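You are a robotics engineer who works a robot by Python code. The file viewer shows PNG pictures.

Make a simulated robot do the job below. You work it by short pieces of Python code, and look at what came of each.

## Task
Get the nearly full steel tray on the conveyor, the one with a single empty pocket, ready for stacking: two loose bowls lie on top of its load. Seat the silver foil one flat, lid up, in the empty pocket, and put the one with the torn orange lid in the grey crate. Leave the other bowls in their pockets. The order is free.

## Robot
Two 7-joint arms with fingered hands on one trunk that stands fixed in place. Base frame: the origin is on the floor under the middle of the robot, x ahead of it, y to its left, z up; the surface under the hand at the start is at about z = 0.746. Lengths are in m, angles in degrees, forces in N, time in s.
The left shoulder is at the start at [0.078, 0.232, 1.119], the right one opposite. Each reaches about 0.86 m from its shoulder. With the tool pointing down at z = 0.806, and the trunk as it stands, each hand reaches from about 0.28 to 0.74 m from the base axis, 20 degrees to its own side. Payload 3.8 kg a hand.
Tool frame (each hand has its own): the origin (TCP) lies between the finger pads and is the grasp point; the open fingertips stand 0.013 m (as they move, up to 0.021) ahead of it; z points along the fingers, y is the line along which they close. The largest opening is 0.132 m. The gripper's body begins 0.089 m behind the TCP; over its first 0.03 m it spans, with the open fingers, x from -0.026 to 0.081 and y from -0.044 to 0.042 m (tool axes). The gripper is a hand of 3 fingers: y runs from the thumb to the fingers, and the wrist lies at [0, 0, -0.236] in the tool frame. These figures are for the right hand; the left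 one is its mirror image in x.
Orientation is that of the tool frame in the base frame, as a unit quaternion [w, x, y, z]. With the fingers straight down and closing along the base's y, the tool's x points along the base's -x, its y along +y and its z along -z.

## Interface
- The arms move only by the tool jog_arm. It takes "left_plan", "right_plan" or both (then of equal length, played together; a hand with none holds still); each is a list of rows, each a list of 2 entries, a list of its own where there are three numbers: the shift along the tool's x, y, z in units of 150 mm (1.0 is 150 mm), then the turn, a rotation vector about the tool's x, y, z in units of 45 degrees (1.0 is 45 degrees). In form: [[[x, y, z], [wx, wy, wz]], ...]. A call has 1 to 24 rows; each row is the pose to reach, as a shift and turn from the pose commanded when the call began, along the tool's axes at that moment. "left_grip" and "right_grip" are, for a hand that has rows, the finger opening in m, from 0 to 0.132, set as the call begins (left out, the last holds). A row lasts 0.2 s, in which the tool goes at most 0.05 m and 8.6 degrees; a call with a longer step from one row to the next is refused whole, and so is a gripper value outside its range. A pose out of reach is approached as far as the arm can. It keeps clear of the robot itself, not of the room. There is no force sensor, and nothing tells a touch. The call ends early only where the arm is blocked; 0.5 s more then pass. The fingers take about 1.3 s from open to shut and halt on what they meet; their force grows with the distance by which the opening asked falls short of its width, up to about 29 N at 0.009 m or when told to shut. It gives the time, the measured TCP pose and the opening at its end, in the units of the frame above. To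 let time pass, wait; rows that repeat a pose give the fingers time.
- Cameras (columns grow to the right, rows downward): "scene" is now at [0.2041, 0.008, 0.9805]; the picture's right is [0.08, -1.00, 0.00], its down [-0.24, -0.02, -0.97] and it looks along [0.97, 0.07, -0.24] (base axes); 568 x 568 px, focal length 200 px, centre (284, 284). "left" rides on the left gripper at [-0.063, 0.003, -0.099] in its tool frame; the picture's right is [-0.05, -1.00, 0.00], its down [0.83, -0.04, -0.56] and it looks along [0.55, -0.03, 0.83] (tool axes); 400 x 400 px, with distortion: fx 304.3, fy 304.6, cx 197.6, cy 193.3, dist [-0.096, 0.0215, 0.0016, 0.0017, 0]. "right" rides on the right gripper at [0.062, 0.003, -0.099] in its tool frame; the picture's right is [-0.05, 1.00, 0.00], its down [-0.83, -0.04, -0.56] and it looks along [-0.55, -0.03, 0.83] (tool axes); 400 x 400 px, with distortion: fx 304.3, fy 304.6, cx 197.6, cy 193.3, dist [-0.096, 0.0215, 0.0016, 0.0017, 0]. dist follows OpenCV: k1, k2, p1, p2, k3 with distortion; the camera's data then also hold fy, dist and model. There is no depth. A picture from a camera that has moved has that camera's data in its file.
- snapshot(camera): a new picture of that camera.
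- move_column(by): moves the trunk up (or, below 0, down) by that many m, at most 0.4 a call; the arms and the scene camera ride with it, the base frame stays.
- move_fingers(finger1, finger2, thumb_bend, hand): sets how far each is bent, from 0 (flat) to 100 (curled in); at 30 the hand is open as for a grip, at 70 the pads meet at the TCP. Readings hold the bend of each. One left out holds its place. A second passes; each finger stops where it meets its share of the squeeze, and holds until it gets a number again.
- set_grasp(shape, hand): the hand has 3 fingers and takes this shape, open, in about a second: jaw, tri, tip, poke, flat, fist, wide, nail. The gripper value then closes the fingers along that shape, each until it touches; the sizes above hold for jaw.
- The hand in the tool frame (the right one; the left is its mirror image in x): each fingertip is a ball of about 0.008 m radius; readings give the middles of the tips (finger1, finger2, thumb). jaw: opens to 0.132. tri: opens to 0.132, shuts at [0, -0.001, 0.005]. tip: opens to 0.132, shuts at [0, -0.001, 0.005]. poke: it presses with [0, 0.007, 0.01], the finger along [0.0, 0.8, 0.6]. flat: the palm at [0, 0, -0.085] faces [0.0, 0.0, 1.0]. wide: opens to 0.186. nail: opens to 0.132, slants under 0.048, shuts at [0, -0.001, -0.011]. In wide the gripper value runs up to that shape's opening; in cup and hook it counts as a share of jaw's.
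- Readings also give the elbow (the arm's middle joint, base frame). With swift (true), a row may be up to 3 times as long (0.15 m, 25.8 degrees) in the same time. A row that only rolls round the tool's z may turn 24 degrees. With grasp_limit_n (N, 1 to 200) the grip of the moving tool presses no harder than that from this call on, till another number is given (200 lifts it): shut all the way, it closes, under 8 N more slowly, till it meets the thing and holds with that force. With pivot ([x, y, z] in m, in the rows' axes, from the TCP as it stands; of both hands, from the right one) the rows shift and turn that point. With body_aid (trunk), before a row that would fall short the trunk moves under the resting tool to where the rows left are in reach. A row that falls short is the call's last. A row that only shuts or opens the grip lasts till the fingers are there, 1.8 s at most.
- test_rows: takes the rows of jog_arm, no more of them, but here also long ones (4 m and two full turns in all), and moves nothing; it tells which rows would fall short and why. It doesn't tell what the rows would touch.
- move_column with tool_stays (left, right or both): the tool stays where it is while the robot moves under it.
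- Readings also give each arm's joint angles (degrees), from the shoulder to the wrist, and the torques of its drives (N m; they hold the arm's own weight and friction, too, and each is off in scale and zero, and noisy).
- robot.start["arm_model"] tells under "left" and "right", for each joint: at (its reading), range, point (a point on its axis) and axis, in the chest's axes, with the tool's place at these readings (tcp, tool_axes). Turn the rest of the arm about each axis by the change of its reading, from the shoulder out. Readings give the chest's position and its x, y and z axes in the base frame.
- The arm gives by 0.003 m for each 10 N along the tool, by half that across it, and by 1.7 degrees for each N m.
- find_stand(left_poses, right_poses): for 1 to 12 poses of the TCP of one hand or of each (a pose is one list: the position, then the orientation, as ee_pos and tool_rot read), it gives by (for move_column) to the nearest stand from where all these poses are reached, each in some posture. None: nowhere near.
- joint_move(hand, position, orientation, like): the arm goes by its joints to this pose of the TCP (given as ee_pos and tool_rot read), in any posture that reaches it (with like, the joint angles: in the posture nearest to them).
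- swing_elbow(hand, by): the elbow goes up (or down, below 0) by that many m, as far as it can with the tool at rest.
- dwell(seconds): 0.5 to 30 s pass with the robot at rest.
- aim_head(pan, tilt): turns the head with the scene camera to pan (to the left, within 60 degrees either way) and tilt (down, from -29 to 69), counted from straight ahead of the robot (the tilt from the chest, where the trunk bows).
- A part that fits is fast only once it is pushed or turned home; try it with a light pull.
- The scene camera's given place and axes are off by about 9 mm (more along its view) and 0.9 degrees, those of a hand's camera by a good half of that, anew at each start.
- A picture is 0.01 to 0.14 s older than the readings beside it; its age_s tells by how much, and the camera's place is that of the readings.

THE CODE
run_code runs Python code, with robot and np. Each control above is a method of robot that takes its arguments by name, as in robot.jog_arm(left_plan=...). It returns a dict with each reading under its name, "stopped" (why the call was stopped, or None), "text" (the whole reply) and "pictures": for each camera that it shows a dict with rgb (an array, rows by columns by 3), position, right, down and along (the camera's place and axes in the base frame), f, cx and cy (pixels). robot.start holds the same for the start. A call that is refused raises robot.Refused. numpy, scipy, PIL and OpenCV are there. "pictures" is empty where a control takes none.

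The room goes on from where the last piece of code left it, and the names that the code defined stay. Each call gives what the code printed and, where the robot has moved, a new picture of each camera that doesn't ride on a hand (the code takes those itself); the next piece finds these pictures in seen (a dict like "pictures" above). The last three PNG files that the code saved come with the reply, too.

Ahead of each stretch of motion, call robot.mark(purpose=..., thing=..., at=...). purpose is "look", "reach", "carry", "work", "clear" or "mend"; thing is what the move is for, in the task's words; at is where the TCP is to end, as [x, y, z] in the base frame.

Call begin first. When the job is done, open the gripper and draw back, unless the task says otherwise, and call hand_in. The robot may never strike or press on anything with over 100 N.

Request:
begin()

```text
The code runs in /workdir/runs/start0.
t: 0.0
left_ee_pos: [0.2833, 0.1097, 1.1992]
left_tool_rot: [0.0, 0.0, 1.0, 0.0]
left_gripper_width: 0.1321
left_shape: jaw
left_bend: [30.0, 30.0, 30.0]
left_fingertips: [[-0.0119, 0.0739, 0.0053], [0.0116, 0.0738, 0.0048], [0.0003, -0.0747, 0.0037]]
left_joint angles: [138.9, 60.4, -47.7, 111.6, -41.7, 115.2, 11.6]
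left_joint torques: [9.81, 2.5, 3.78, -4.09, 0.07, 0.03, 0.16]
left_elbow: [0.3174, 0.3692, 1.2897]
right_ee_pos: [0.357, -0.1047, 1.239]
right_tool_rot: [0.0, 0.001, 1.0, 0.0]
right_gripper_width: 0.132
right_shape: jaw
right_bend: [30.0, 30.0, 30.0]
right_fingertips: [[0.0118, 0.0746, 0.0049], [-0.012, 0.0743, 0.0057], [-0.0005, -0.0748, 0.0035]]
right_joint angles: [151.2, 60.6, -68.9, 93.4, 133.8, -115.2, -10.1]
right_joint torques: [10.9, 1.29, 4.03, -2.92, 0.07, -0.06, 0.01]
right_elbow: [0.2895, -0.3584, 1.3301]
trunk travel left (down, up): [-0.4, 0.082]
chest position: [0.0336, 0.0014, 1.1007]
chest axes: [[0.9148, 0.0, -0.4039], [0.0, 1.0, 0.0], [0.4039, 0.0, 0.9148]]
head pan, tilt: [4.3, 13.8]
at 0 s; pictures: scene
```

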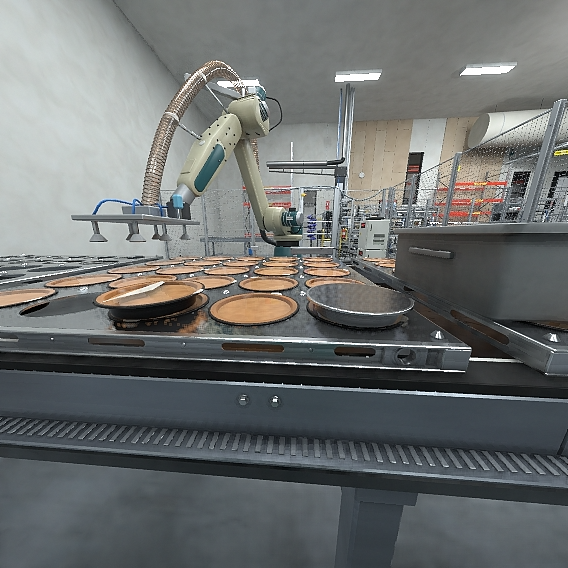

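```python
from PIL import Image
import json
print(robot.start.keys())
print({k:v for k,v in robot.start.items() if k not in('pictures','text')})
P={}
for c in ['scene','left','right']:
    r=robot.snapshot(camera=c)
    p=r['pictures'][c]
    P[c]=p
    print(c,{k:v for k,v in p.items() if k!='rgb'})
def save(im,name,scale=1,crop=None):
    I=Image.fromarray(im)
    if crop: I=I.crop(crop)
    I=I.resize((int(I.width*scale),int(I.height*scale)),Image.LANCZOS)
    I.save(name)
save(P['scene']['rgb'],'s.png',3,(0,200,568,420))
save(P['left']['rgb'],'l.png',2)
save(P['right']['rgb'],'r.png',2)
```

```text
dict_keys(['stopped', 'text', 't', 'left_ee_pos', 'left_tool_rot', 'left_gripper_width', 'left_shape', 'left_bend', 'left_fingertips', 'left_joint angles', 'left_joint torques', 'left_elbow', 'right_ee_pos', 'right_tool_rot', 'right_gripper_width', 'right_shape', 'right_bend', 'right_fingertips', 'right_joint angles', 'right_joint torques', 'right_elbow', 'trunk travel left (down, up)', 'chest position', 'chest axes', 'head pan, tilt', 'pictures', 'arm_model'])
{'stopped': None, 't': 0.0, 'left_ee_pos': [0.2833, 0.1097, 1.1992], 'left_tool_rot': [0.0, 0.0, 1.0, 0.0], 'left_gripper_width': 0.1321, 'left_shape': 'jaw', 'left_bend': [30.0, 30.0, 30.0], 'left_fingertips': [[-0.0119, 0.0739, 0.0053], [0.0116, 0.0738, 0.0048], [0.0003, -0.0747, 0.0037]], 'left_joint angles': [138.9, 60.4, -47.7, 111.6, -41.7, 115.2, 11.6], 'left_joint torques': [9.81, 2.5, 3.78, -4.09, 0.07, 0.03, 0.16], 'left_elbow': [0.3174, 0.3692, 1.2897], 'right_ee_pos': [0.357, -0.1047, 1.239], 'right_tool_rot': [0.0, 0.001, 1.0, 0.0], 'right_gripper_width': 0.132, 'right_shape': 'jaw', 'right_bend': [30.0, 30.0, 30.0], 'right_fingertips': [[0.0118, 0.0746, 0.0049], [-0.012, 0.0743, 0.0057], [-0.0005, -0.0748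, 0.0035]], 'right_joint angles': [151.2, 60.6, -68.9, 93.4, 133.8, -115.2, -10.1], 'right_joint torques': [10.9, 1.29, 4.03, -2.92, 0.07, -0.06, 0.01], 'right_elbow': [0.2895, -0.3584, 1.3301], 'trunk travel left (down, up)': [-0.4, 0.082], 'chest position': [0.0336, 0.0014, 1.1007], 'chest axes': [[0.9148, 0.0, -0.4039], [0.0, 1.0, 0.0], [0.4039, 0.0, 0.9148]], 'head pan, tilt': [4.3, 13.8], 'arm_model': {'left': {'at': [138.86, 60.38, -47.69, 111.64, -41.7, 115.16, 11.63], 'range': [[-66.0, 170.0], [-23.0, 147.0], [-147.0, 147.0], [2.0, 144.0], [-164.0, 164.0], [-115.0, 115.0], [-172.0, 172.0]], 'point': [[0.02, 0.1739, 0.0], [0.0334, 0.2323, 0.0342], [0.0798, 0.2799, 0.1045], [0.1829, 0.3684, 0.2871], [0.162, 0.2892, 0.344], [0.0934, 0.1098, 0.4078], [0.1156, 0.1098, 0.3575]], 'axis': [[0.0, -0.9553, -0.2955], [-0.7531, -0.1944, 0.6285], [-0.4797, -0.4915, -0.7269], [0.86, -0.4277, -0.2783], [0.3387, 0.8864, -0.3155], [0.896, -0.2015, 0.3956], [-0.4039, 0.0003, 0.9148]], 'slides': [False, False, False, False, False, False, False], 'tcp': [0.1889, 0.1097, 0.1916], 'tool_axes': [[-0.9148, -0.0001, -0.4039], [0.0, 1.0, -0.0003], [0.4039, -0.0003, -0.9148]]}, 'right': {'at': [151.18, 60.58, -68.9, 93.4, 133.85, -115.17, -10.06], 'range': [[-66.0, 170.0], [-23.0, 147.0], [-147.0, 147.0], [2.0, 144.0], [-164.0, 164.0], [-115.0, 115.0], [-172.0, 172.0]], 'point': [[0.02, -0.1739, 0.0], [0.0298, -0.2316, 0.0366], [0.0637, -0.2769, 0.115], [0.1426, -0.3569, 0.313], [0.1503, -0.2844, 0.3809], [0.1448, -0.104, 0.4726], [0.167, -0.104, 0.4223]], 'axis': [[0.0, -0.9553, 0.2955], [0.8762, -0.1424, -0.4605], [0.3503, -0.4681, 0.8113], [-0.9366, -0.181, 0.3], [-0.0272, 0.8912, 0.4529], [0.9007, -0.1746, 0.3977], [0.4039, 0.0, -0.9148]], 'slides': [False, False, False, False, False,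 False, False], 'tcp': [0.2403, -0.104, 0.2564], 'tool_axes': [[-0.9148, -0.0001, -0.4039], [-0.0001, 1.0, 0.0], [0.4039, 0.0, -0.9148]]}}}
scene {'position': array([0.2041, 0.008 , 0.9805]), 'right': array([ 0.0756, -0.9971,  0.    ]), 'down': array([-0.2379, -0.018 , -0.9711]), 'along': array([ 0.9683,  0.0734, -0.2386]), 'f': 200.0, 'cx': 284.0, 'cy': 284.0, 'age_s': 0.028}
left {'position': array([0.3471, 0.112 , 1.2985]), 'right': array([ 5.210e-02, -9.986e-01, -4.000e-04]), 'down': array([-0.8307, -0.0435,  0.5551]), 'along': array([-0.5544, -0.0286, -0.8318]), 'f': 304.3, 'cx': 197.6, 'cy': 193.3, 'fy': 304.6, 'dist': array([-0.096 ,  0.0215,  0.0016,  0.0017,  0.    ]), 'model': 'radial', 'age_s': 0.042}
right {'position': array([ 0.2943, -0.1022,  1.3391]), 'right': array([ 5.120e-02,  9.987e-01, -7.000e-04]), 'down': array([ 0.8303, -0.0422,  0.5557]), 'along': array([ 0.5548, -0.029 , -0.8314]), 'f': 304.3, 'cx': 197.6, 'cy': 193.3, 'fy': 304.6, 'dist': array([-0.096 ,  0.0215,  0.0016,  0.0017,  0.    ]), 'model': 'radial', 'age_s': 0.046}
at 0 s; pictures: s.png, l.png, r.png
```

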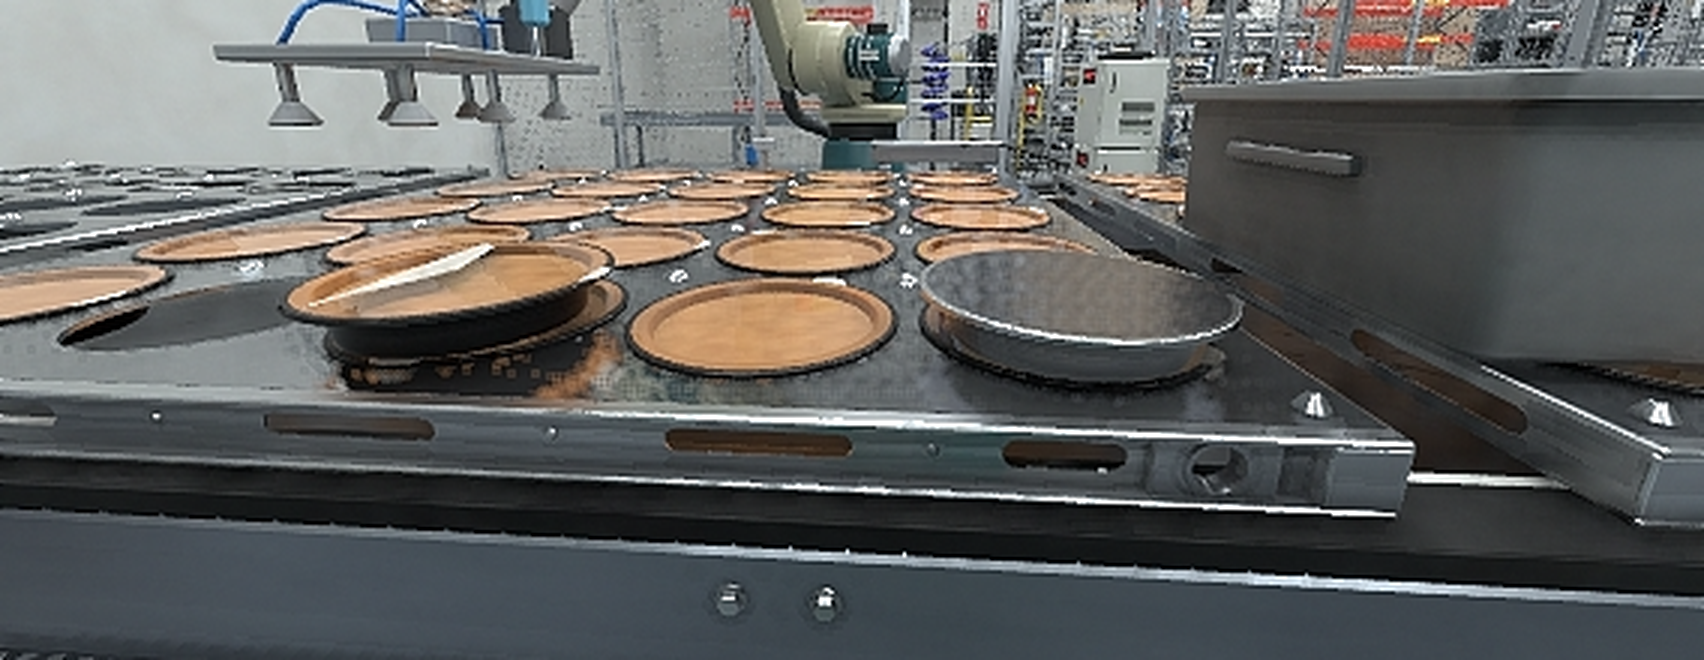

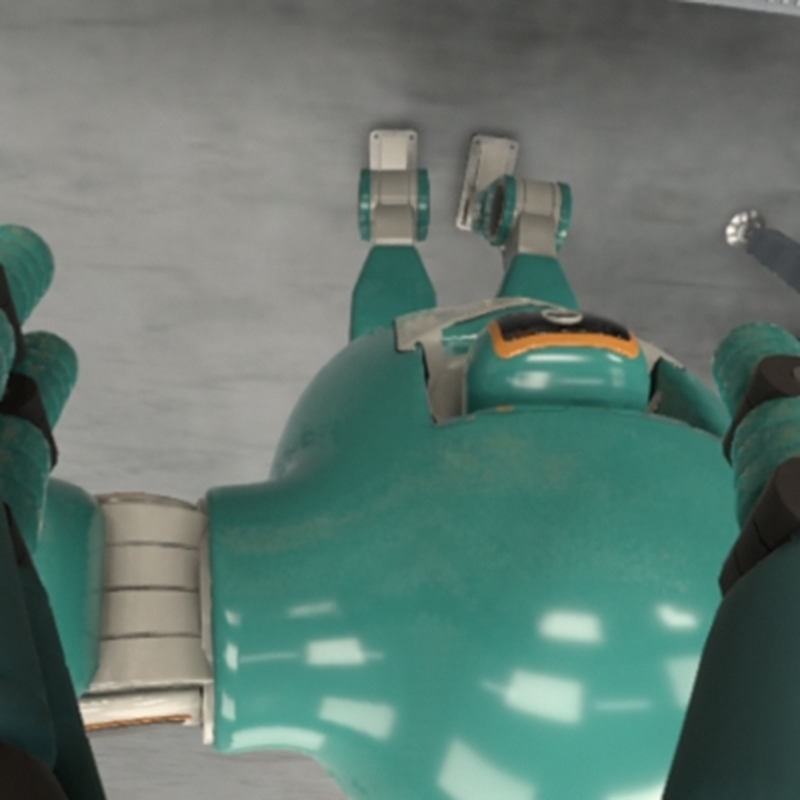

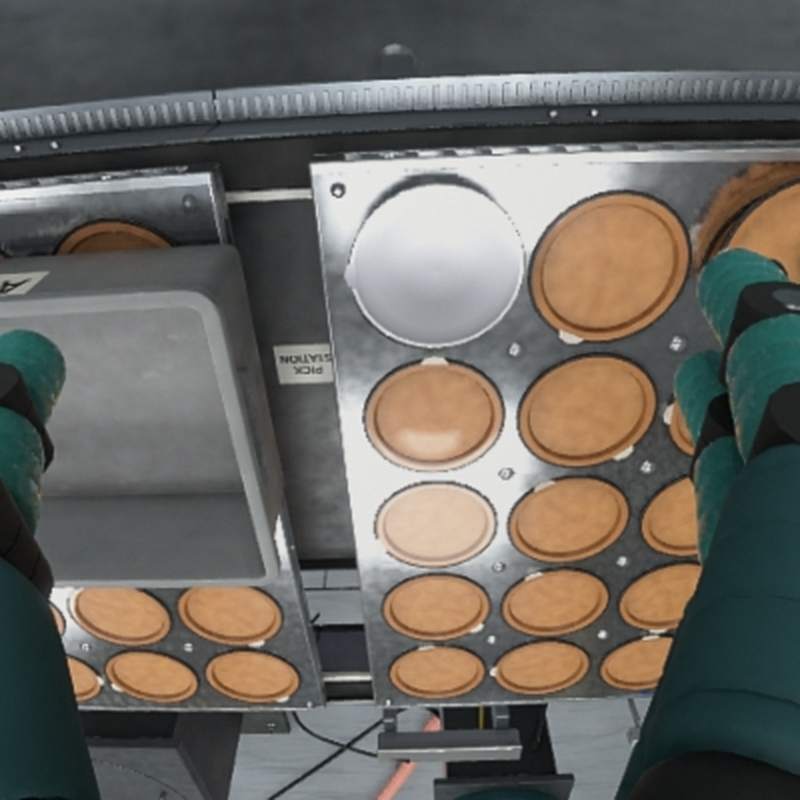

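```python
import cv2
from scipy.spatial.transform import Rotation as Rot
def ray(p,u,v):
    if 'dist' in p:
        K=np.array([[p['f'],0,p['cx']],[0,p['fy'],p['cy']],[0,0,1]])
        x,y=cv2.undistortPoints(np.array([[[u,v]]],float),K,np.array(p['dist']))[0,0]
    else:
        x,y=(u-p['cx'])/p['f'],(v-p['cy'])/p['f']
    d=x*np.array(p['right'])+y*np.array(p['down'])+np.array(p['along'])
    return np.array(p['position']),d/np.linalg.norm(d)
def onz(p,u,v,z):
    o,d=ray(p,u,v); return o+d*(z-o[2])/d[2]
def proj(p,X):
    X=np.atleast_2d(X)-np.array(p['position'])
    c=np.stack([X@np.array(p['right']),X@np.array(p['down']),X@np.array(p['along'])],1)
    x,y=c[:,0]/c[:,2],c[:,1]/c[:,2]
    if 'dist' in p:
        k1,k2,p1,p2,k3=p['dist']; r2=x*x+y*y; s=1+k1*r2+k2*r2*r2
        x,y=x*s+2*p1*x*y+p2*(r2+2*x*x), y*s+p1*(r2+2*y*y)+2*p2*x*y
    return np.stack([p['f']*x+p['cx'],p.get('fy',p['f'])*y+p['cy']],1)
def tri(obs):
    A=np.zeros((3,3));b=np.zeros(3);R=[]
    for p,u,v in obs:
        o,d=ray(p,u,v);M=np.eye(3)-np.outer(d,d);A+=M;b+=M@o;R.append((o,M))
    X=np.linalg.solve(A,b)
    return X,[round(float(np.linalg.norm(M@(X-o))),4) for o,M in R]
def grid(im,name,crop,scale,step=10):
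    I=Image.fromarray(im).crop(crop); I=I.resize((I.width*scale,I.height*scale),Image.BICUBIC)
    from PIL import ImageDraw
    D=ImageDraw.Draw(I)
    for u in range((crop[0]//step+1)*step,crop[2],step):
        x=(u-crop[0]+.5)*scale; D.line([(x,0),(x,6)],fill=(255,255,0)); D.text((x-8,8),str(u),fill=(255,255,0))
        for v in range((crop[1]//step+1)*step,crop[3],step):
            y=(v-crop[1]+.5)*scale; D.ellipse([x-1,y-1,x+1,y+1],fill=(0,255,255))
    for v in range((crop[1]//step+1)*step,crop[3],step):
        y=(v-crop[1]+.5)*scale; D.line([(0,y),(6,y)],fill=(255,255,0)); D.text((8,y-5),str(v),fill=(255,255,0))
    I.save(name)
grid(P['scene']['rgb'],'a.png',(280,240,480,390),7)
grid(P['scene']['rgb'],'b.png',(0,240,240,370),6)
grid(P['right']['rgb'],'c.png',(130,50,400,260),5)
```

```text
at 0 s; pictures: a.png, b.png, c.png
```

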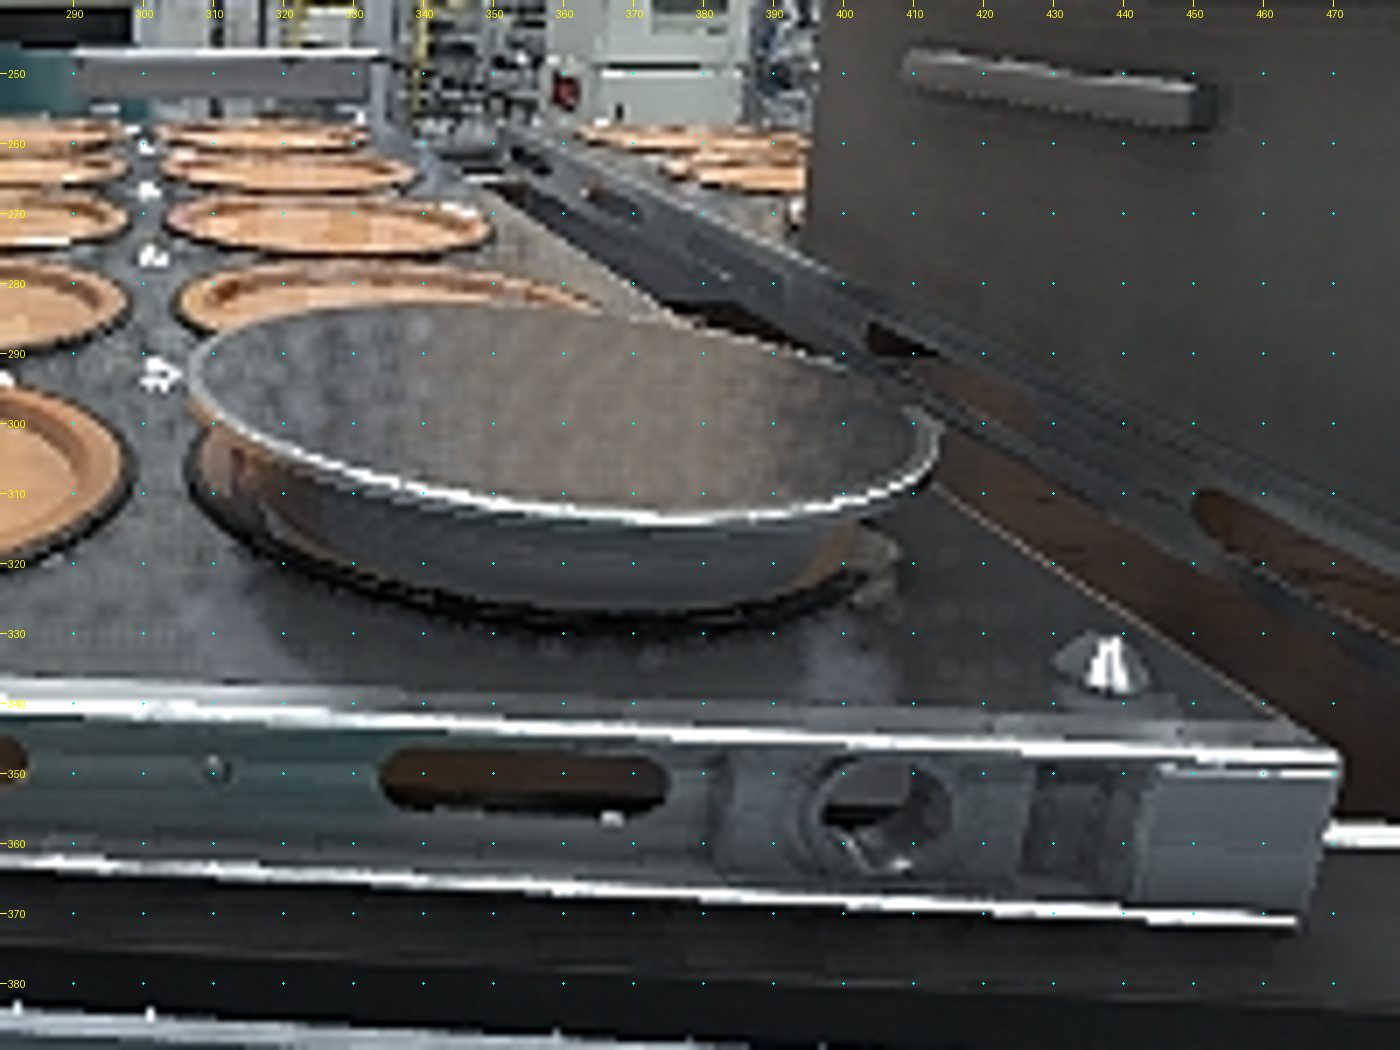

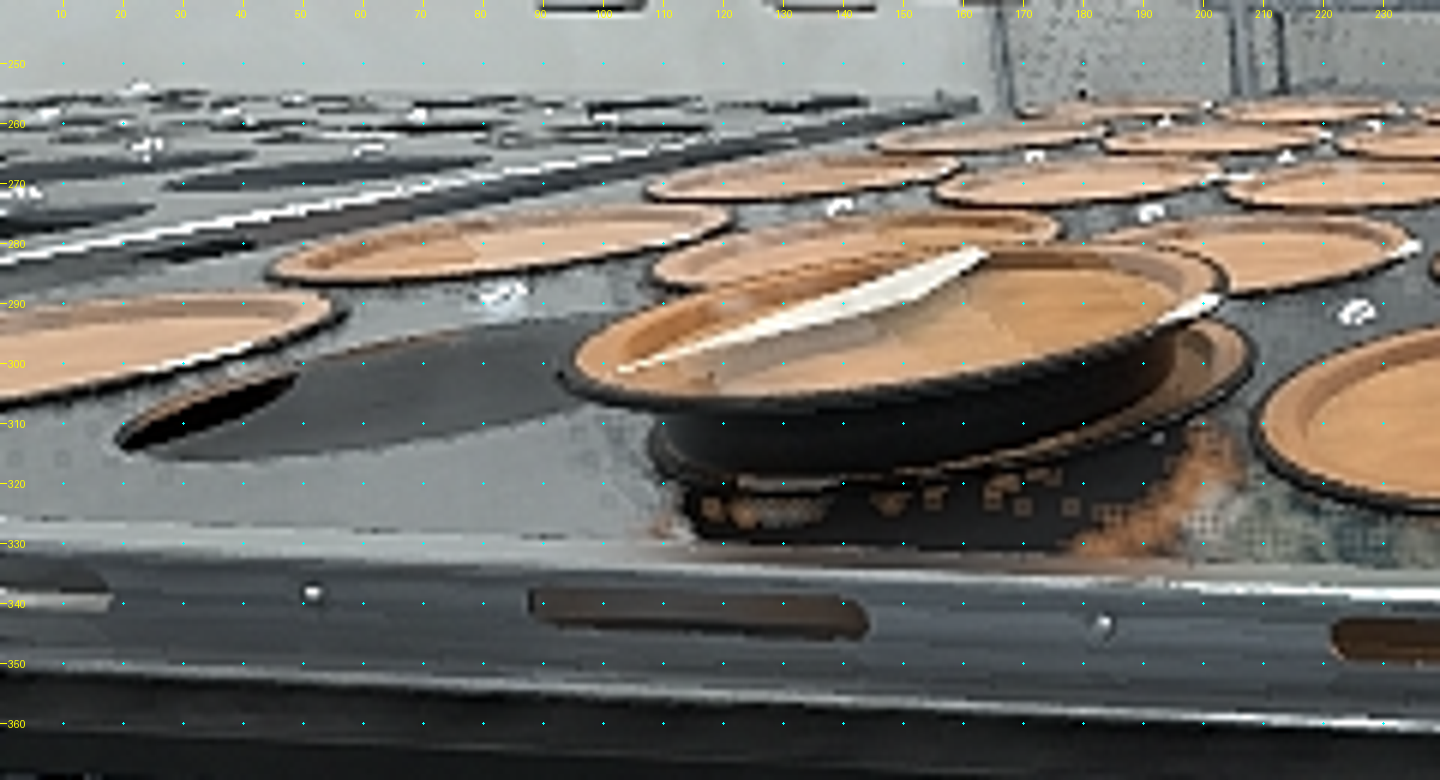

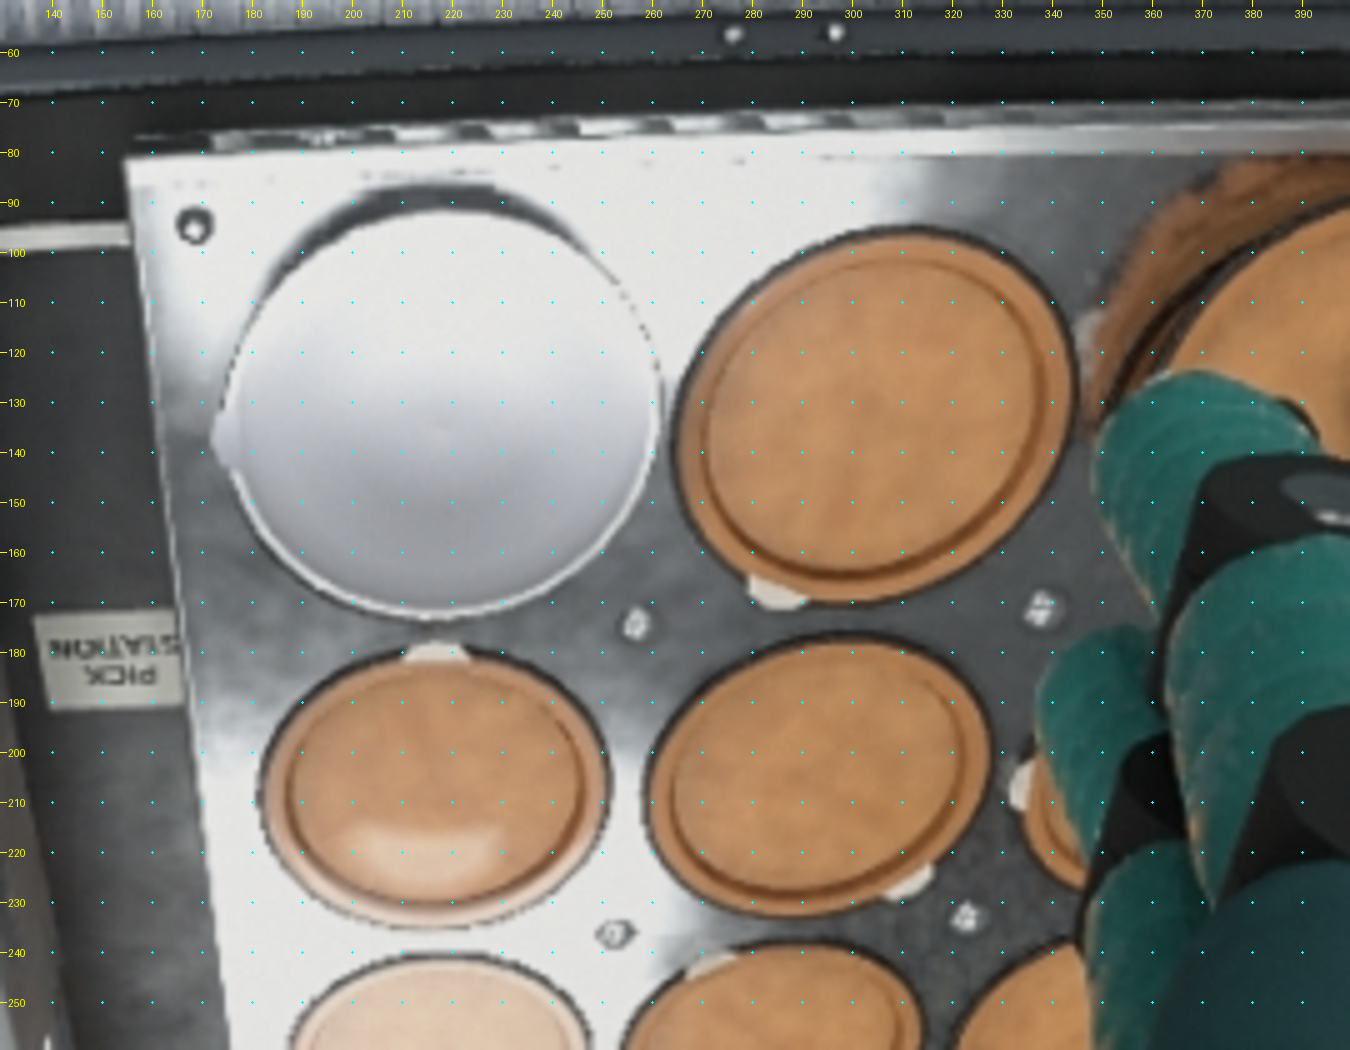

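```python
S,Rc=P['scene'],P['right']
pairs={'corner':((470.5,347),(154.7,81)),'cone':((437,334),(168.5,95)),'pin1':((302,293),(257,174.5)),'pin2':((225.5,291.5),(337.7,171.5)),
'pin3':((301.5,276),(252.7,236.3)),'bolt1':((243.3,399.5),(296.7,56)),'bolt2':((275.3,401),(276.3,56.5))}
for k,(a,b) in pairs.items():
    print(k,tri([(S,*a),(Rc,*b)]))
```

```text
corner (array([ 0.40253141, -0.17190304,  0.86762821]), [0.0018, 0.0018])
cone (array([ 0.42444877, -0.15257341,  0.87002306]), [0.002, 0.002])
pin1 (array([ 0.57331473, -0.00449726,  0.87079045]), [0.0061, 0.0061])
pin2 (array([0.57156225, 0.14323453, 0.87096949]), [0.0075, 0.0075])
pin3 (array([ 0.7166013 , -0.00519117,  0.87481406]), [0.0066, 0.0066])
bolt1 (array([0.38607146, 0.06298594, 0.80104392]), [0.0045, 0.0045])
bolt2 (array([0.38643802, 0.02786172, 0.80102811]), [0.0038, 0.0038])
at 0 s; pictures: none, as the robot has not moved
```

```python
from scipy.optimize import least_squares
def fitc(p,pts,z):
    X=np.array([onz(p,u,v,z) for u,v in pts])[:,:2]
    r=least_squares(lambda q:np.linalg.norm(X-q[:2],axis=1)-q[2],[*X.mean(0),.06])
    return r.x.round(4),np.abs(r.fun).max().round(4)
def g2(pts,crop,scale): return [(x/scale+crop[0]-.5,y/scale+crop[1]-.5) for x,y in pts]
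cr=(130,50,400,260)
b2R=g2([(670,450),(700,345),(790,258),(900,226),(1010,255),(1070,330),(1078,400),(1040,500),(950,578),(850,603),(730,565),(685,510)],cr,5)
silR=g2([(222,400),(245,325),(300,255),(380,217),(450,209),(540,225),(612,280),(655,350),(665,410),(645,500),(580,575),(500,612),(430,620),(340,598),(270,545),(232,480)],cr,5)
b6R=g2([(258,790),(285,720),(350,665),(510,660),(580,705),(614,785),(590,860),(520,912),(435,930),(340,908),(280,855)],cr,5)
b7R=g2([(642,800),(665,730),(730,665),(840,632),(940,660),(992,740),(970,825),(870,900),(785,917),(700,895),(655,850)],cr,5)
for z in (0.868,0.872,0.876):
    print(z,fitc(Rc,b2R,z),fitc(Rc,b6R,z),fitc(Rc,b7R,z))
for z in (0.885,0.89,0.895,0.9): print(z,fitc(Rc,silR,z))
cr=(280,240,480,390)
silS=g2([(187,380),(215,342),(290,315),(400,303),(520,303),(640,320),(760,345),(860,375),(925,410),(942,440),(915,480),(830,510),(700,525),(560,517),(400,487),(280,452),(210,415)],cr,7)
for z in (0.885,0.89,0.895,0.9): print(z,fitc(S,silS,z))
cr=(0,240,240,370)
torS=g2([(560,378),(585,340),(680,300),(800,268),(950,247),(1080,238),(1170,243),(1222,270),(1222,298),(1150,335),(1030,375),(900,400),(760,412),(640,407),(580,395)],cr,6)
for z in (0.885,0.89,0.895,0.9): print(z,fitc(S,torS,z))
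holeS=g2([(117,440),(160,408),(250,372),(380,340),(500,320),(600,313),(560,412),(450,435),(330,455),(220,462),(140,455)],cr,6)
for z in (0.864,0.868,0.872): print(z,fitc(S,holeS,z))
grid(P['scene']['rgb'],'a.png',(180,250,340,350),8)
grid(P['scene']['rgb'],'b.png',(380,200,568,390),6)
grid(P['right']['rgb'],'c.png',(0,60,200,330),5)
```

```text
0.868 (array([0.5004, 0.0658, 0.0681]), np.float64(0.0009)) (array([ 0.6471, -0.0834,  0.068 ]), np.float64(0.0013)) (array([0.648 , 0.0637, 0.0677]), np.float64(0.0008))
0.872 (array([0.4987, 0.0643, 0.0675]), np.float64(0.0009)) (array([ 0.6441, -0.0836,  0.0674]), np.float64(0.0013)) (array([0.645 , 0.0623, 0.0671]), np.float64(0.0008))
0.876 (array([0.4969, 0.0629, 0.0669]), np.float64(0.0009)) (array([ 0.6411, -0.0837,  0.0669]), np.float64(0.0013)) (array([0.642 , 0.0609, 0.0665]), np.float64(0.0008))
0.885 (array([ 0.4877, -0.0796,  0.0708]), np.float64(0.0013))
0.89 (array([ 0.4855, -0.0798,  0.07  ]), np.float64(0.0013))
0.895 (array([ 0.4834, -0.0801,  0.0692]), np.float64(0.0013))
0.9 (array([ 0.4813, -0.0803,  0.0684]), np.float64(0.0013))
0.885 (array([ 0.528 , -0.086 ,  0.0825]), np.float64(0.0045))
0.89 (array([ 0.511 , -0.081 ,  0.0781]), np.float64(0.0043))
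0.895 (array([ 0.494 , -0.0761,  0.0738]), np.float64(0.004))
0.9 (array([ 0.4771, -0.0712,  0.0695]), np.float64(0.0038))
0.885 (array([0.528 , 0.2602, 0.0858]), np.float64(0.0066))
0.89 (array([0.511 , 0.247 , 0.0814]), np.float64(0.0063))
0.895 (array([0.4941, 0.2338, 0.0769]), np.float64(0.006))
0.9 (array([0.4771, 0.2206, 0.0724]), np.float64(0.0056))
0.864 (array([0.5191, 0.4022, 0.0684]), np.float64(0.0032))
0.868 (array([0.5082, 0.3887, 0.066 ]), np.float64(0.0031))
0.872 (array([0.4974, 0.3751, 0.0637]), np.float64(0.003))
at 0 s; pictures: a.png, b.png, c.png
```

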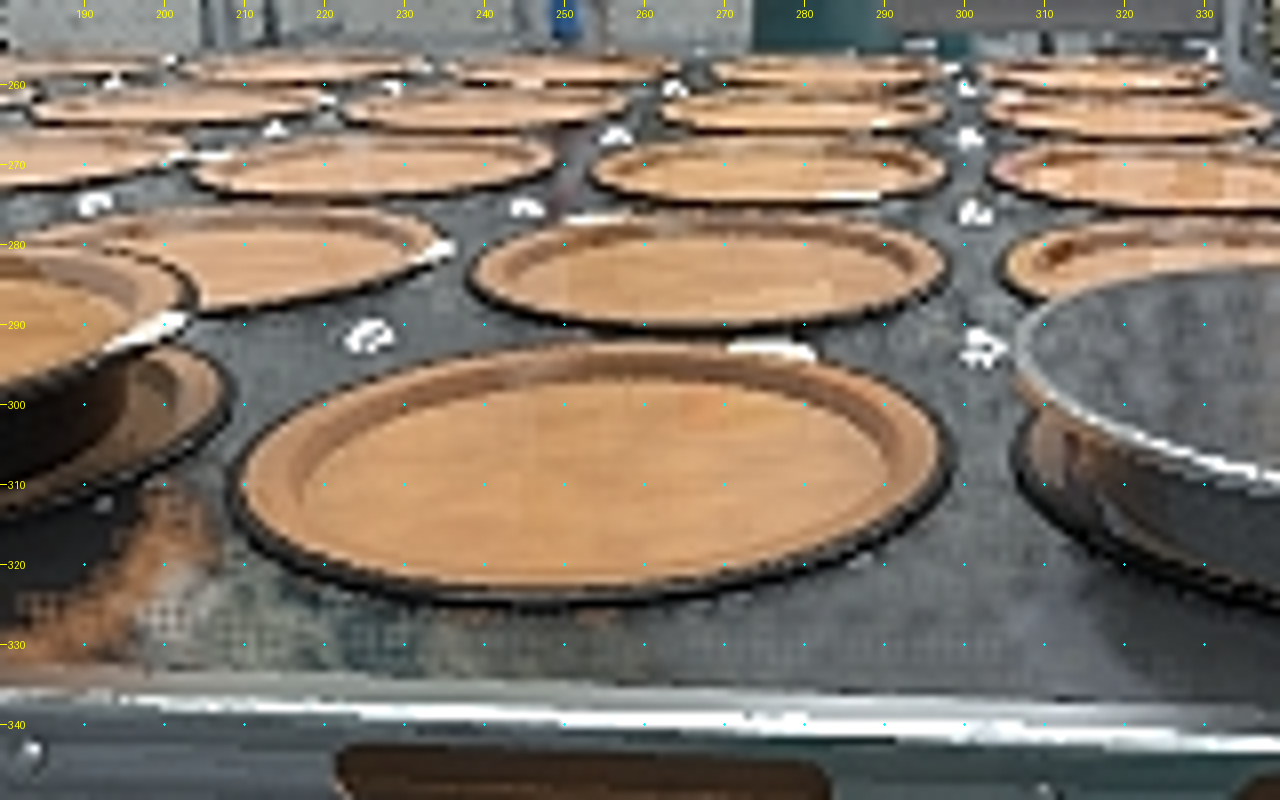

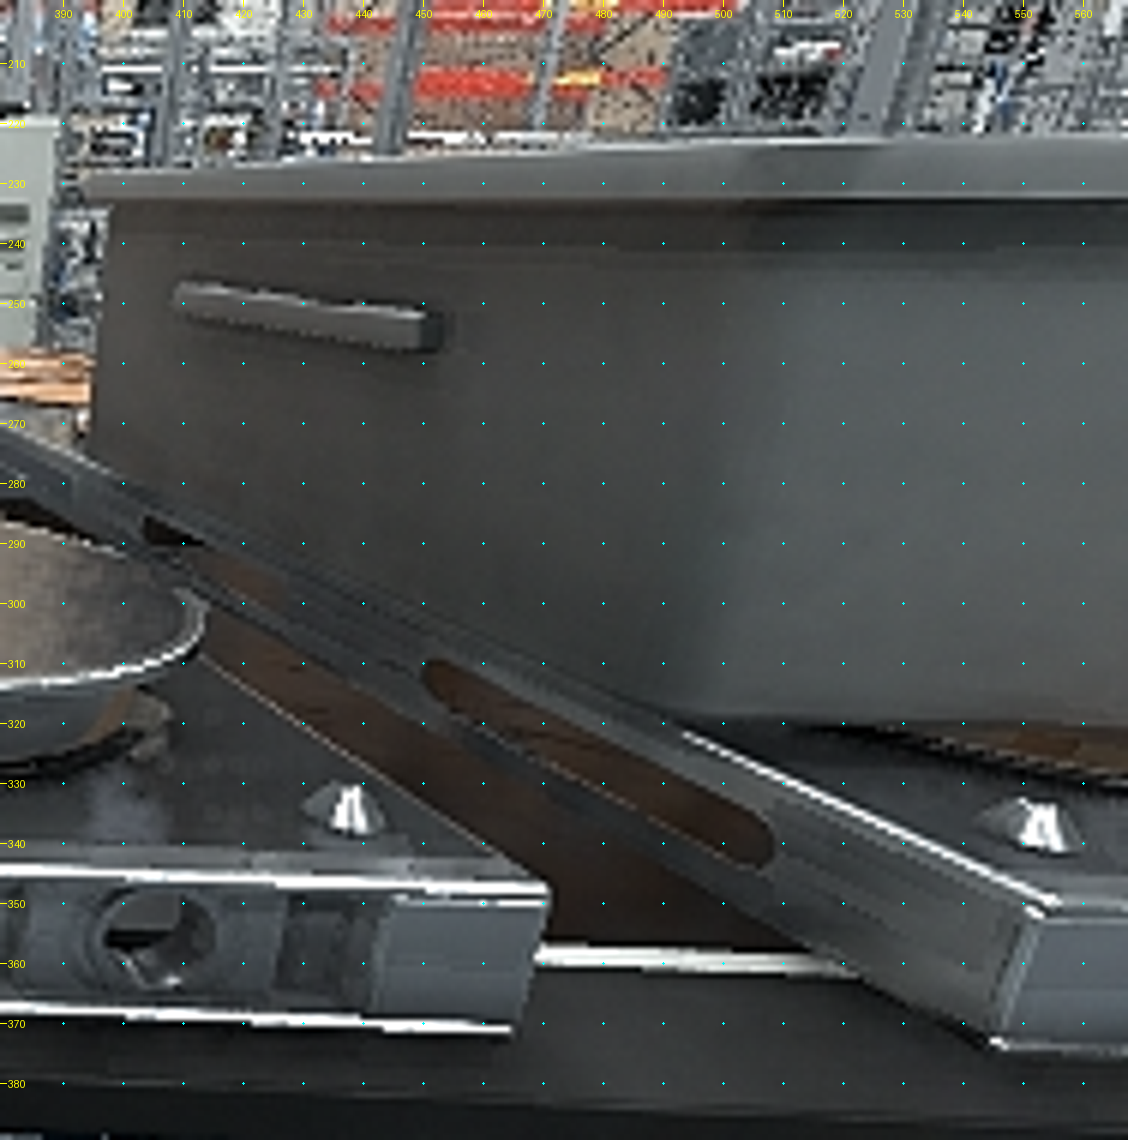

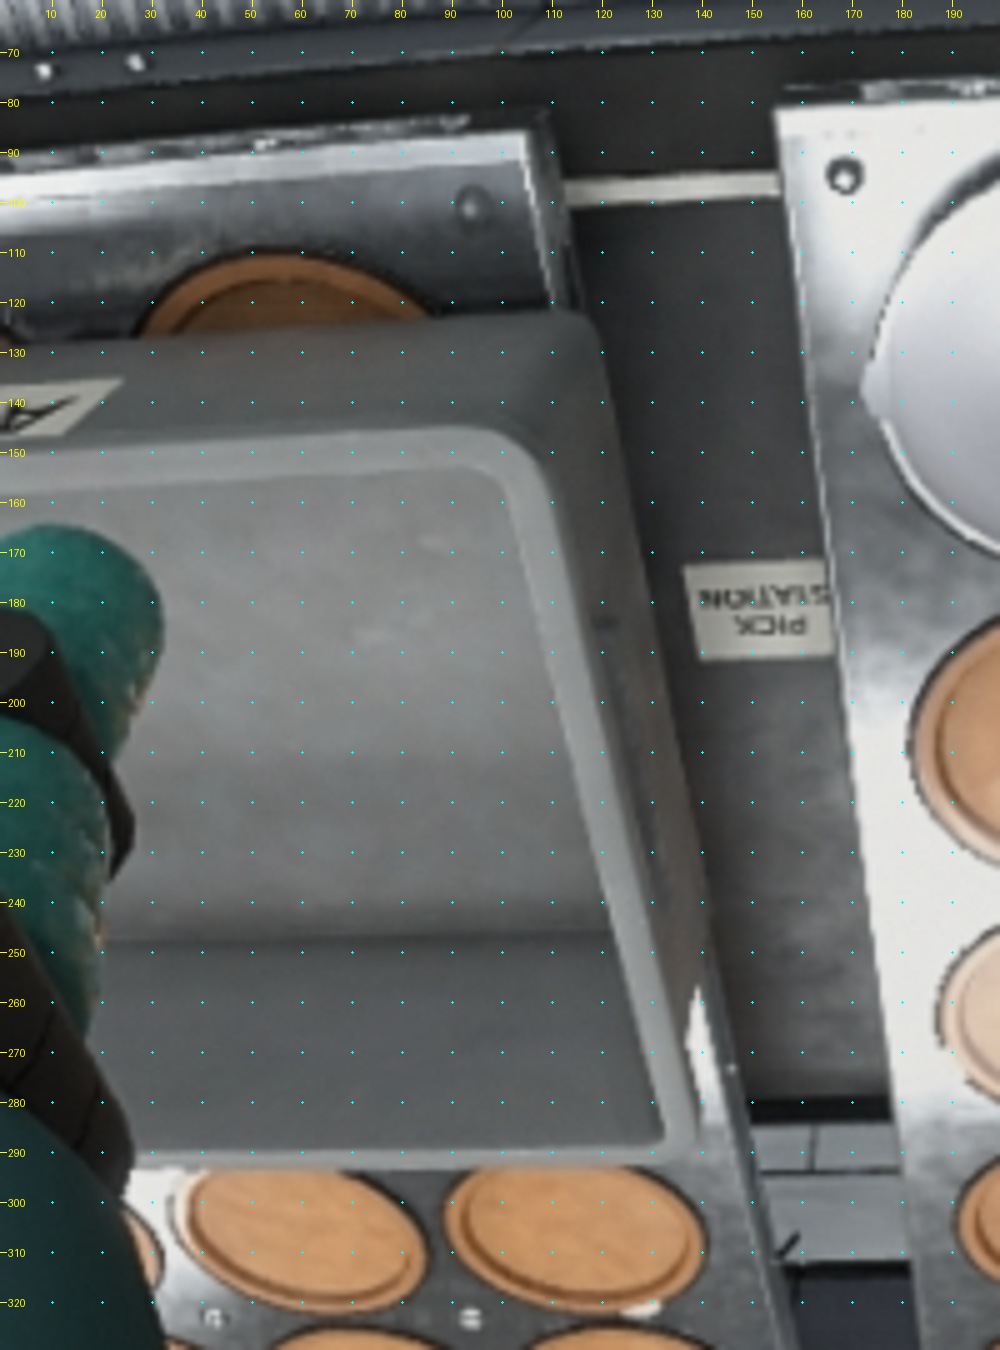

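```python
def q2R(q): return Rot.from_quat([q[1],q[2],q[3],q[0]]).as_matrix()
def R2q(R):
    q=Rot.from_matrix(R).as_quat(); return [float(q[3]),float(q[0]),float(q[1]),float(q[2])]
st=robot.start
def rect_plane(p,tcp,R,x0,name=None):
    ys=np.arange(-0.12,0.12,0.0003); zs=np.arange(-0.09,0.04,0.0003)
    Y,Z=np.meshgrid(ys,zs); X=np.stack([np.full(Y.size,x0),Y.ravel(),Z.ravel()],1)@R.T+tcp
    uv=proj(p,X).astype(np.float32)
    im=cv2.remap(p['rgb'],uv[:,0].reshape(Y.shape),uv[:,1].reshape(Y.shape),cv2.INTER_CUBIC)
    for y in np.arange(-0.12,0.12,0.01):
        for z in np.arange(-0.09,0.04,0.01):
            cv2.circle(im,(int((y+.12)/.0003),int((z+.09)/.0003)),2 if abs(y)>1e-6 and abs(z)>1e-6 else 4,(255,255,0),-1)
    return im
a=rect_plane(P['right'],np.array(st['right_ee_pos']),q2R(st['right_tool_rot']),0.0)
b=rect_plane(P['right'],np.array(st['right_ee_pos']),q2R(st['right_tool_rot']),0.012)
Image.fromarray(np.vstack([a,b])).resize((1200,1300)).save('a.png')
def Rdown(yaw): return Rot.from_euler('z',yaw,degrees=True).as_matrix()@np.diag([-1,1,-1.])
for yaw in (-90,-45,0,45,90,135,180,-135):
    q=R2q(Rdown(yaw))
    o=[]
    for kw in (dict(right_poses=[[0.485,0.22,0.89,*q]]),dict(right_poses=[[0.6,-0.39,0.90,*q],[0.6,-0.39,1.06,*q]]),dict(left_poses=[[0.485,-0.08,0.89,*q]]),dict(left_poses=[[0.5,0.36,0.88,*q]])):
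        r=robot.find_stand(**kw); o.append(r['text'][:150])
    print(yaw,o)
```

```text
-90 ['by: None', 'by: 0.0', 'by: -0.1', 'by: 0.0']
-45 ['by: None', 'by: 0.0', 'by: -0.1', 'by: 0.0']
0 ['by: None', 'by: 0.0', 'by: -0.1', 'by: 0.0']
45 ['by: None', 'by: 0.0', 'by: -0.1', 'by: 0.0']
90 ['by: None', 'by: 0.0', 'by: -0.1', 'by: 0.0']
135 ['by: None', 'by: 0.0', 'by: -0.1', 'by: 0.0']
180 ['by: None', 'by: 0.0', 'by: -0.1', 'by: 0.0']
-135 ['by: None', 'by: 0.0', 'by: -0.1', 'by: 0.0']
at 0 s; pictures: scene, a.png
```

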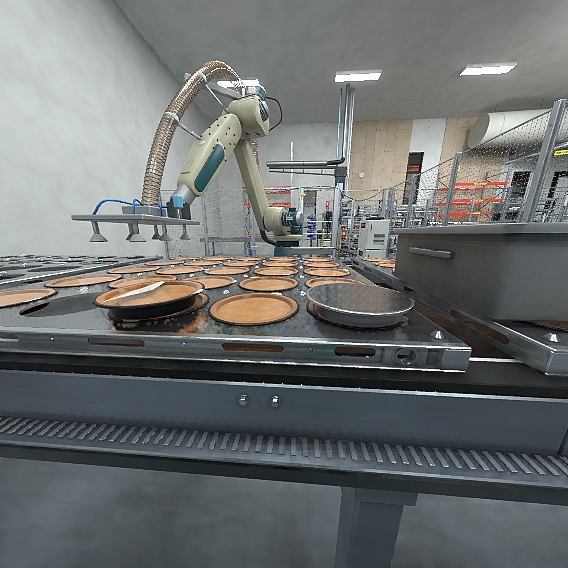

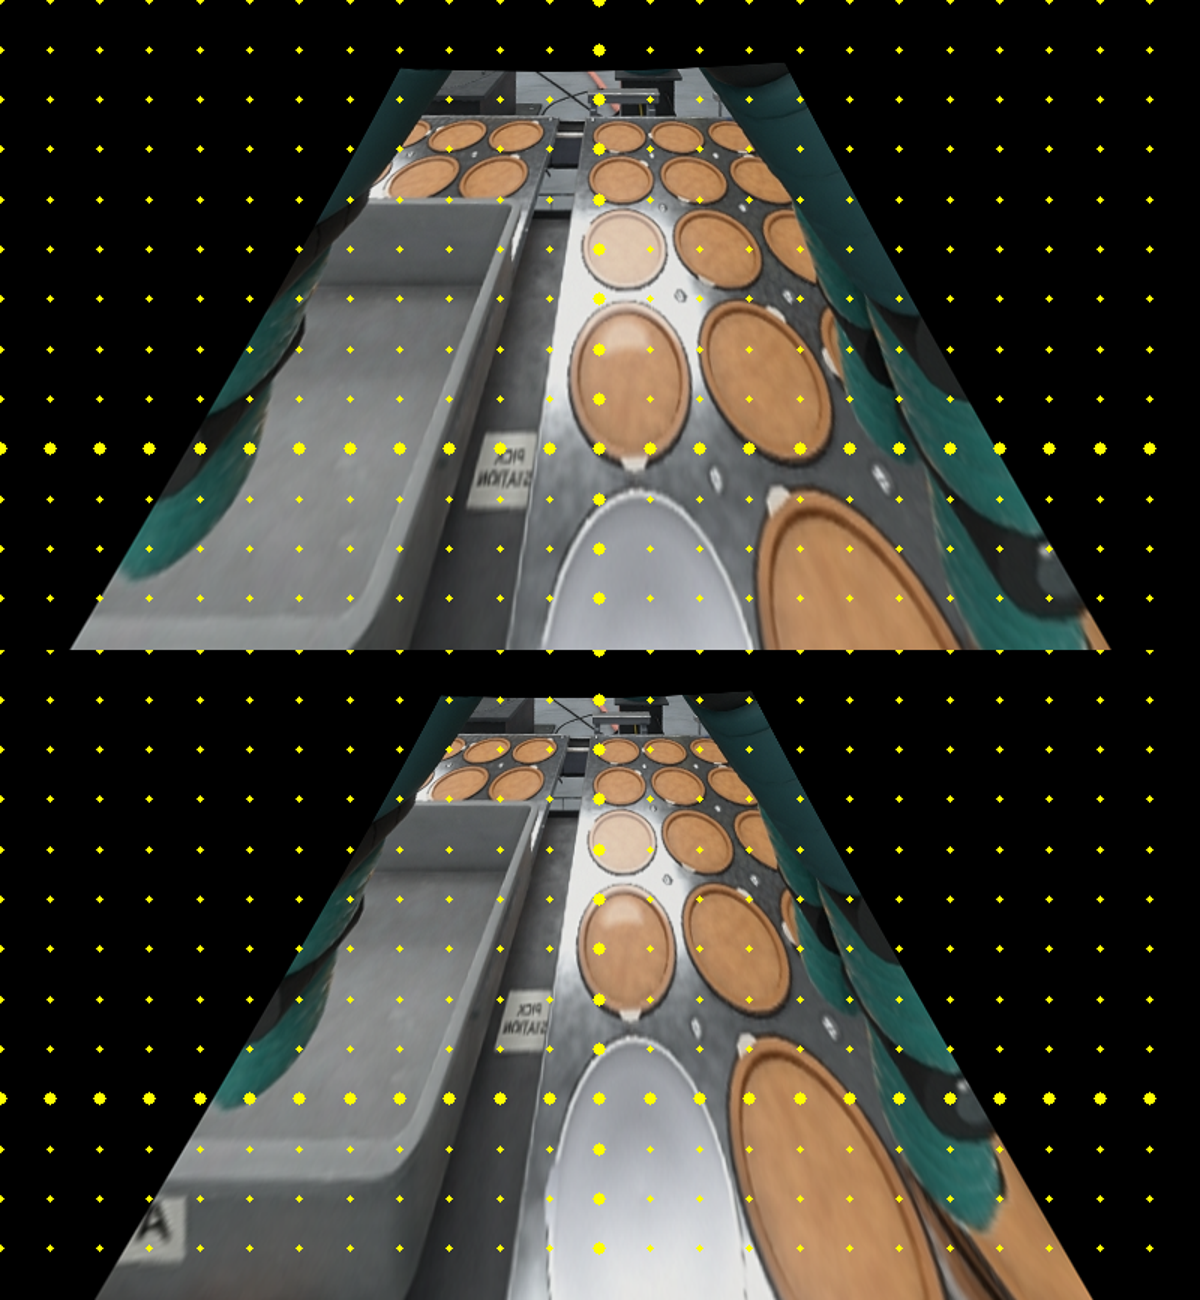

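```python
cr=(180,250,340,350)
b2S=g2([(228,495),(255,440),(340,390),(480,352),(630,338),(840,365),(920,405),(955,458),(925,515),(820,565),(680,595),(540,605),(400,595),(290,560),(240,525)],cr,8)
b7S=g2([(468,280),(500,245),(660,215),(780,212),(890,228),(947,265),(920,298),(820,322),(690,332),(560,322),(490,302)],cr,8)
def adj(p,d):
    q=dict(p); R=Rot.from_rotvec(d[3:6]).as_matrix()
    q['position']=np.array(p['position'])+d[:3]
    for k in('right','down','along'): q[k]=R@np.array(p[k])
    return q
def rays(p,pts):
    return np.array([ray(p,u,v)[1] for u,v in pts])
TH=np.linspace(0,2*np.pi,361)
def circ(c,r,n=None):
    C=np.stack([np.cos(TH),np.sin(TH),0*TH],1)*r
    if n is not None: C=Rot.from_rotvec([n[0],n[1],0]).apply(C)
    return C+c
def cres(p,pts,c,r,n=None):
    U=proj(p,circ(np.array(c),r,n)); pts=np.array(pts); out=[]
    A=U[:-1];B=U[1:];AB=B-A
    for q in pts:
        t=np.clip(((q-A)*AB).sum(1)/(AB*AB).sum(1),0,1); D=q-(A+t[:,None]*AB); d=np.linalg.norm(D,axis=1); i=d.argmin()
        out.append(d[i]*np.sign(AB[i,0]*D[i,1]-AB[i,1]*D[i,0]))
    return np.array(out)
pinS={(0,0):(302,293),(0,1):(225.5,291.5),(1,0):(301.3,276),(1,1):(245.3,275.3),(1,2):(191.5,274.8),(0,3):(83.5,288.7),(1,3):(139.5,273.8),(2,0):(300.8,266.3),(2,1):(256.5,266.2),(2,2):(213.8,265.7),(2,3):(172,265.5),(3,0):(300.3,260.3),(3,1):(264,260.3),(3,2):(228.5,260),(3,3):(193.5,259.5)}
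pinR={(0,0):(257,174.5),(0,1):(337.7,171.5),(1,0):(252.7,236.3),(1,1):(322.7,233),(2,0):(249.2,283),(2,1):(311,280.3),(3,0):(245.7,319),(3,1):(300.8,316.8)}
def G(t,i,j,dz=0):
    c,s=np.cos(t[3]),np.sin(t[3]); a,b=i*t[4],j*t[4]
    return np.array([t[0]+c*a-s*b,t[1]+s*a+c*b,t[2]+dz])
def res(x):
    s=adj(S,x[:6]); r=adj(Rc,x[6:12]); t=x[12:17]; R0=x[17]; dzp=x[18]; sil=x[19:25]; tor=x[25:30]; hr=x[30]
    o=[x[:3]/.006,x[3:6]/np.radians(.6),x[6:9]/.003,x[9:12]/np.radians(.35)]
    for (i,j),uv in pinS.items(): o.append((proj(s,G(t,i+.5,j+.5,dzp))[0]-uv)/.6)
    for (i,j),uv in pinR.items(): o.append((proj(r,G(t,i+.5,j+.5,dzp))[0]-uv)/.6)
    for p,pts,ij in((s,b2S,(0,1)),(s,b7S,(1,1)),(r,b2R,(0,1)),(r,b6R,(1,0)),(r,b7R,(1,1))):
        o.append(cres(p,pts,G(t,*ij,0.002),R0)/.7)
    o.append(cres(s,holeS,G(t,0,3),hr)/.7)
    o.append(cres(s,silS,sil[:3],sil[5],sil[3:5])/.6);o.append(cres(r,silR,sil[:3],sil[5],sil[3:5])/.6)
    o.append(cres(s,torS,tor[:3],R0,tor[3:5])/.6)
    for k,(X) in zip(['corner','cone','bolt1','bolt2'],x[31:].reshape(-1,3)):
        o.append((proj(s,X)[0]-pairs[k][0])/.8);o.append((proj(r,X)[0]-pairs[k][1])/.8)
    o.append([(dzp-0.002)/.003])
    return np.concatenate(o)
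x0=np.array([0]*12+[0.5,-0.08,0.868,0,0.147,0.068,0.002,0.484,-0.08,0.895,0,0,0.068,0.485,0.22,0.895,0,0,0.062]+[.4025,-.172,.868,.424,-.1526,.87,.386,.063,.801,.386,.028,.801],float)
sol=least_squares(res,x0,x_scale=0.01)
x=sol.x; np.set_printoptions(precision=4,suppress=True,linewidth=160)
print('rms',np.sqrt((sol.fun**2).mean()))
cov=np.linalg.inv(sol.jac.T@sol.jac); sd=np.sqrt(np.diag(cov))
print('dS',x[:3],np.degrees(x[3:6]),'dR',x[6:9],np.degrees(x[9:12]))
print('tray',x[12:19],sd[12:19]);print('sil',x[19:25],sd[19:25]);print('tor',x[25:30],sd[25:30]);print('hole',G(x[12:17],0,3),x[30]);print(x[31:].reshape(-1,3))
xb=x.copy(); S2=adj(S,x[:6]);R2=adj(Rc,x[6:12])
```

```text
rms 0.49995706798200235
dS [ 0.0069 -0.0033 -0.0029] [-0.1527  0.7378 -0.5659] dR [-0.0017  0.0008  0.0007] [ 0.0948 -0.1601  0.2174]
tray [ 0.4999 -0.0797  0.8653 -0.0052  0.1485  0.0685  0.0005] [0.0051 0.0033 0.0075 0.0054 0.0027 0.0012 0.0006]
sil [ 0.4842 -0.0779  0.8932 -0.0012  0.0064  0.0696] [0.0048 0.0032 0.0071 0.0053 0.0053 0.0013]
tor [ 0.4844  0.2155  0.8927  0.0009 -0.0187] [0.0054 0.0064 0.0071 0.006  0.0064]
hole [0.5023 0.3658 0.8653] 0.0607104340093373
[[ 0.4021 -0.1713  0.8659]
 [ 0.4238 -0.1525  0.8679]
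 [ 0.3851  0.0599  0.803 ]
 [ 0.3848  0.0253  0.8037]]
at 0 s; pictures: none, as the robot has not moved
```

```python
def fs(**kw):
    r=robot.find_stand(**kw); return r.get('by',r['text'])
q=R2q(Rdown(0))
for y in (0.10,0.13,0.16,0.18,0.2,0.215):
    print('right y',y,[fs(right_poses=[[0.484,y,z,*q]]) for z in (0.89,0.95,1.05)])
for y in (-0.1,-0.15,-0.2,-0.25,-0.3,-0.33):
    print('left y',y,[fs(left_poses=[[0.55,y,z,*q]]) for z in (0.9,1.05)])
def Rlean(yaw,az,lean):
    # tool z leans toward azimuth az
    ax=np.array([np.sin(np.radians(az)),-np.cos(np.radians(az)),0])
    return Rot.from_rotvec(ax*np.radians(lean)).as_matrix()@Rdown(yaw)
print(Rlean(0,0,10)[:,2])
for az in (0,30,45,60,90,120):
    print('az',az,[fs(right_poses=[[0.484,0.2155,0.89,*R2q(Rlean(az,az,l))]]) for l in (3,6,9,12,15,20,25)])
```

```text
right y 0.1 [-0.1, 0.0, 0.0]
right y 0.13 [-0.1, 0.0, 0.0]
right y 0.16 [-0.1, 0.0, 0.0]
right y 0.18 [-0.1, 0.0, None]
right y 0.2 [-0.1, None, None]
right y 0.215 [None, None, None]
left y -0.1 [-0.1, None]
left y -0.15 [None, None]
left y -0.2 [None, None]
left y -0.25 [None, None]
left y -0.3 [None, None]
left y -0.33 [None, None]
[ 0.1736  0.     -0.9848]
az 0 [-0.1, -0.1, -0.1, 0.0, -0.1, -0.1, -0.1]
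az 30 [-0.1, -0.1, -0.1, -0.1, -0.1, -0.1, -0.1]
az 45 [-0.1, -0.1, -0.1, -0.1, -0.1, -0.1, -0.1]
az 60 [-0.1, -0.1, -0.1, -0.1, -0.1, -0.1, -0.1]
az 90 [-0.1, -0.1, -0.1, -0.1, -0.1, -0.1, -0.1]
az 120 [None, None, -0.1, -0.1, -0.1, -0.1, -0.1]
at 0 s; pictures: scene
```

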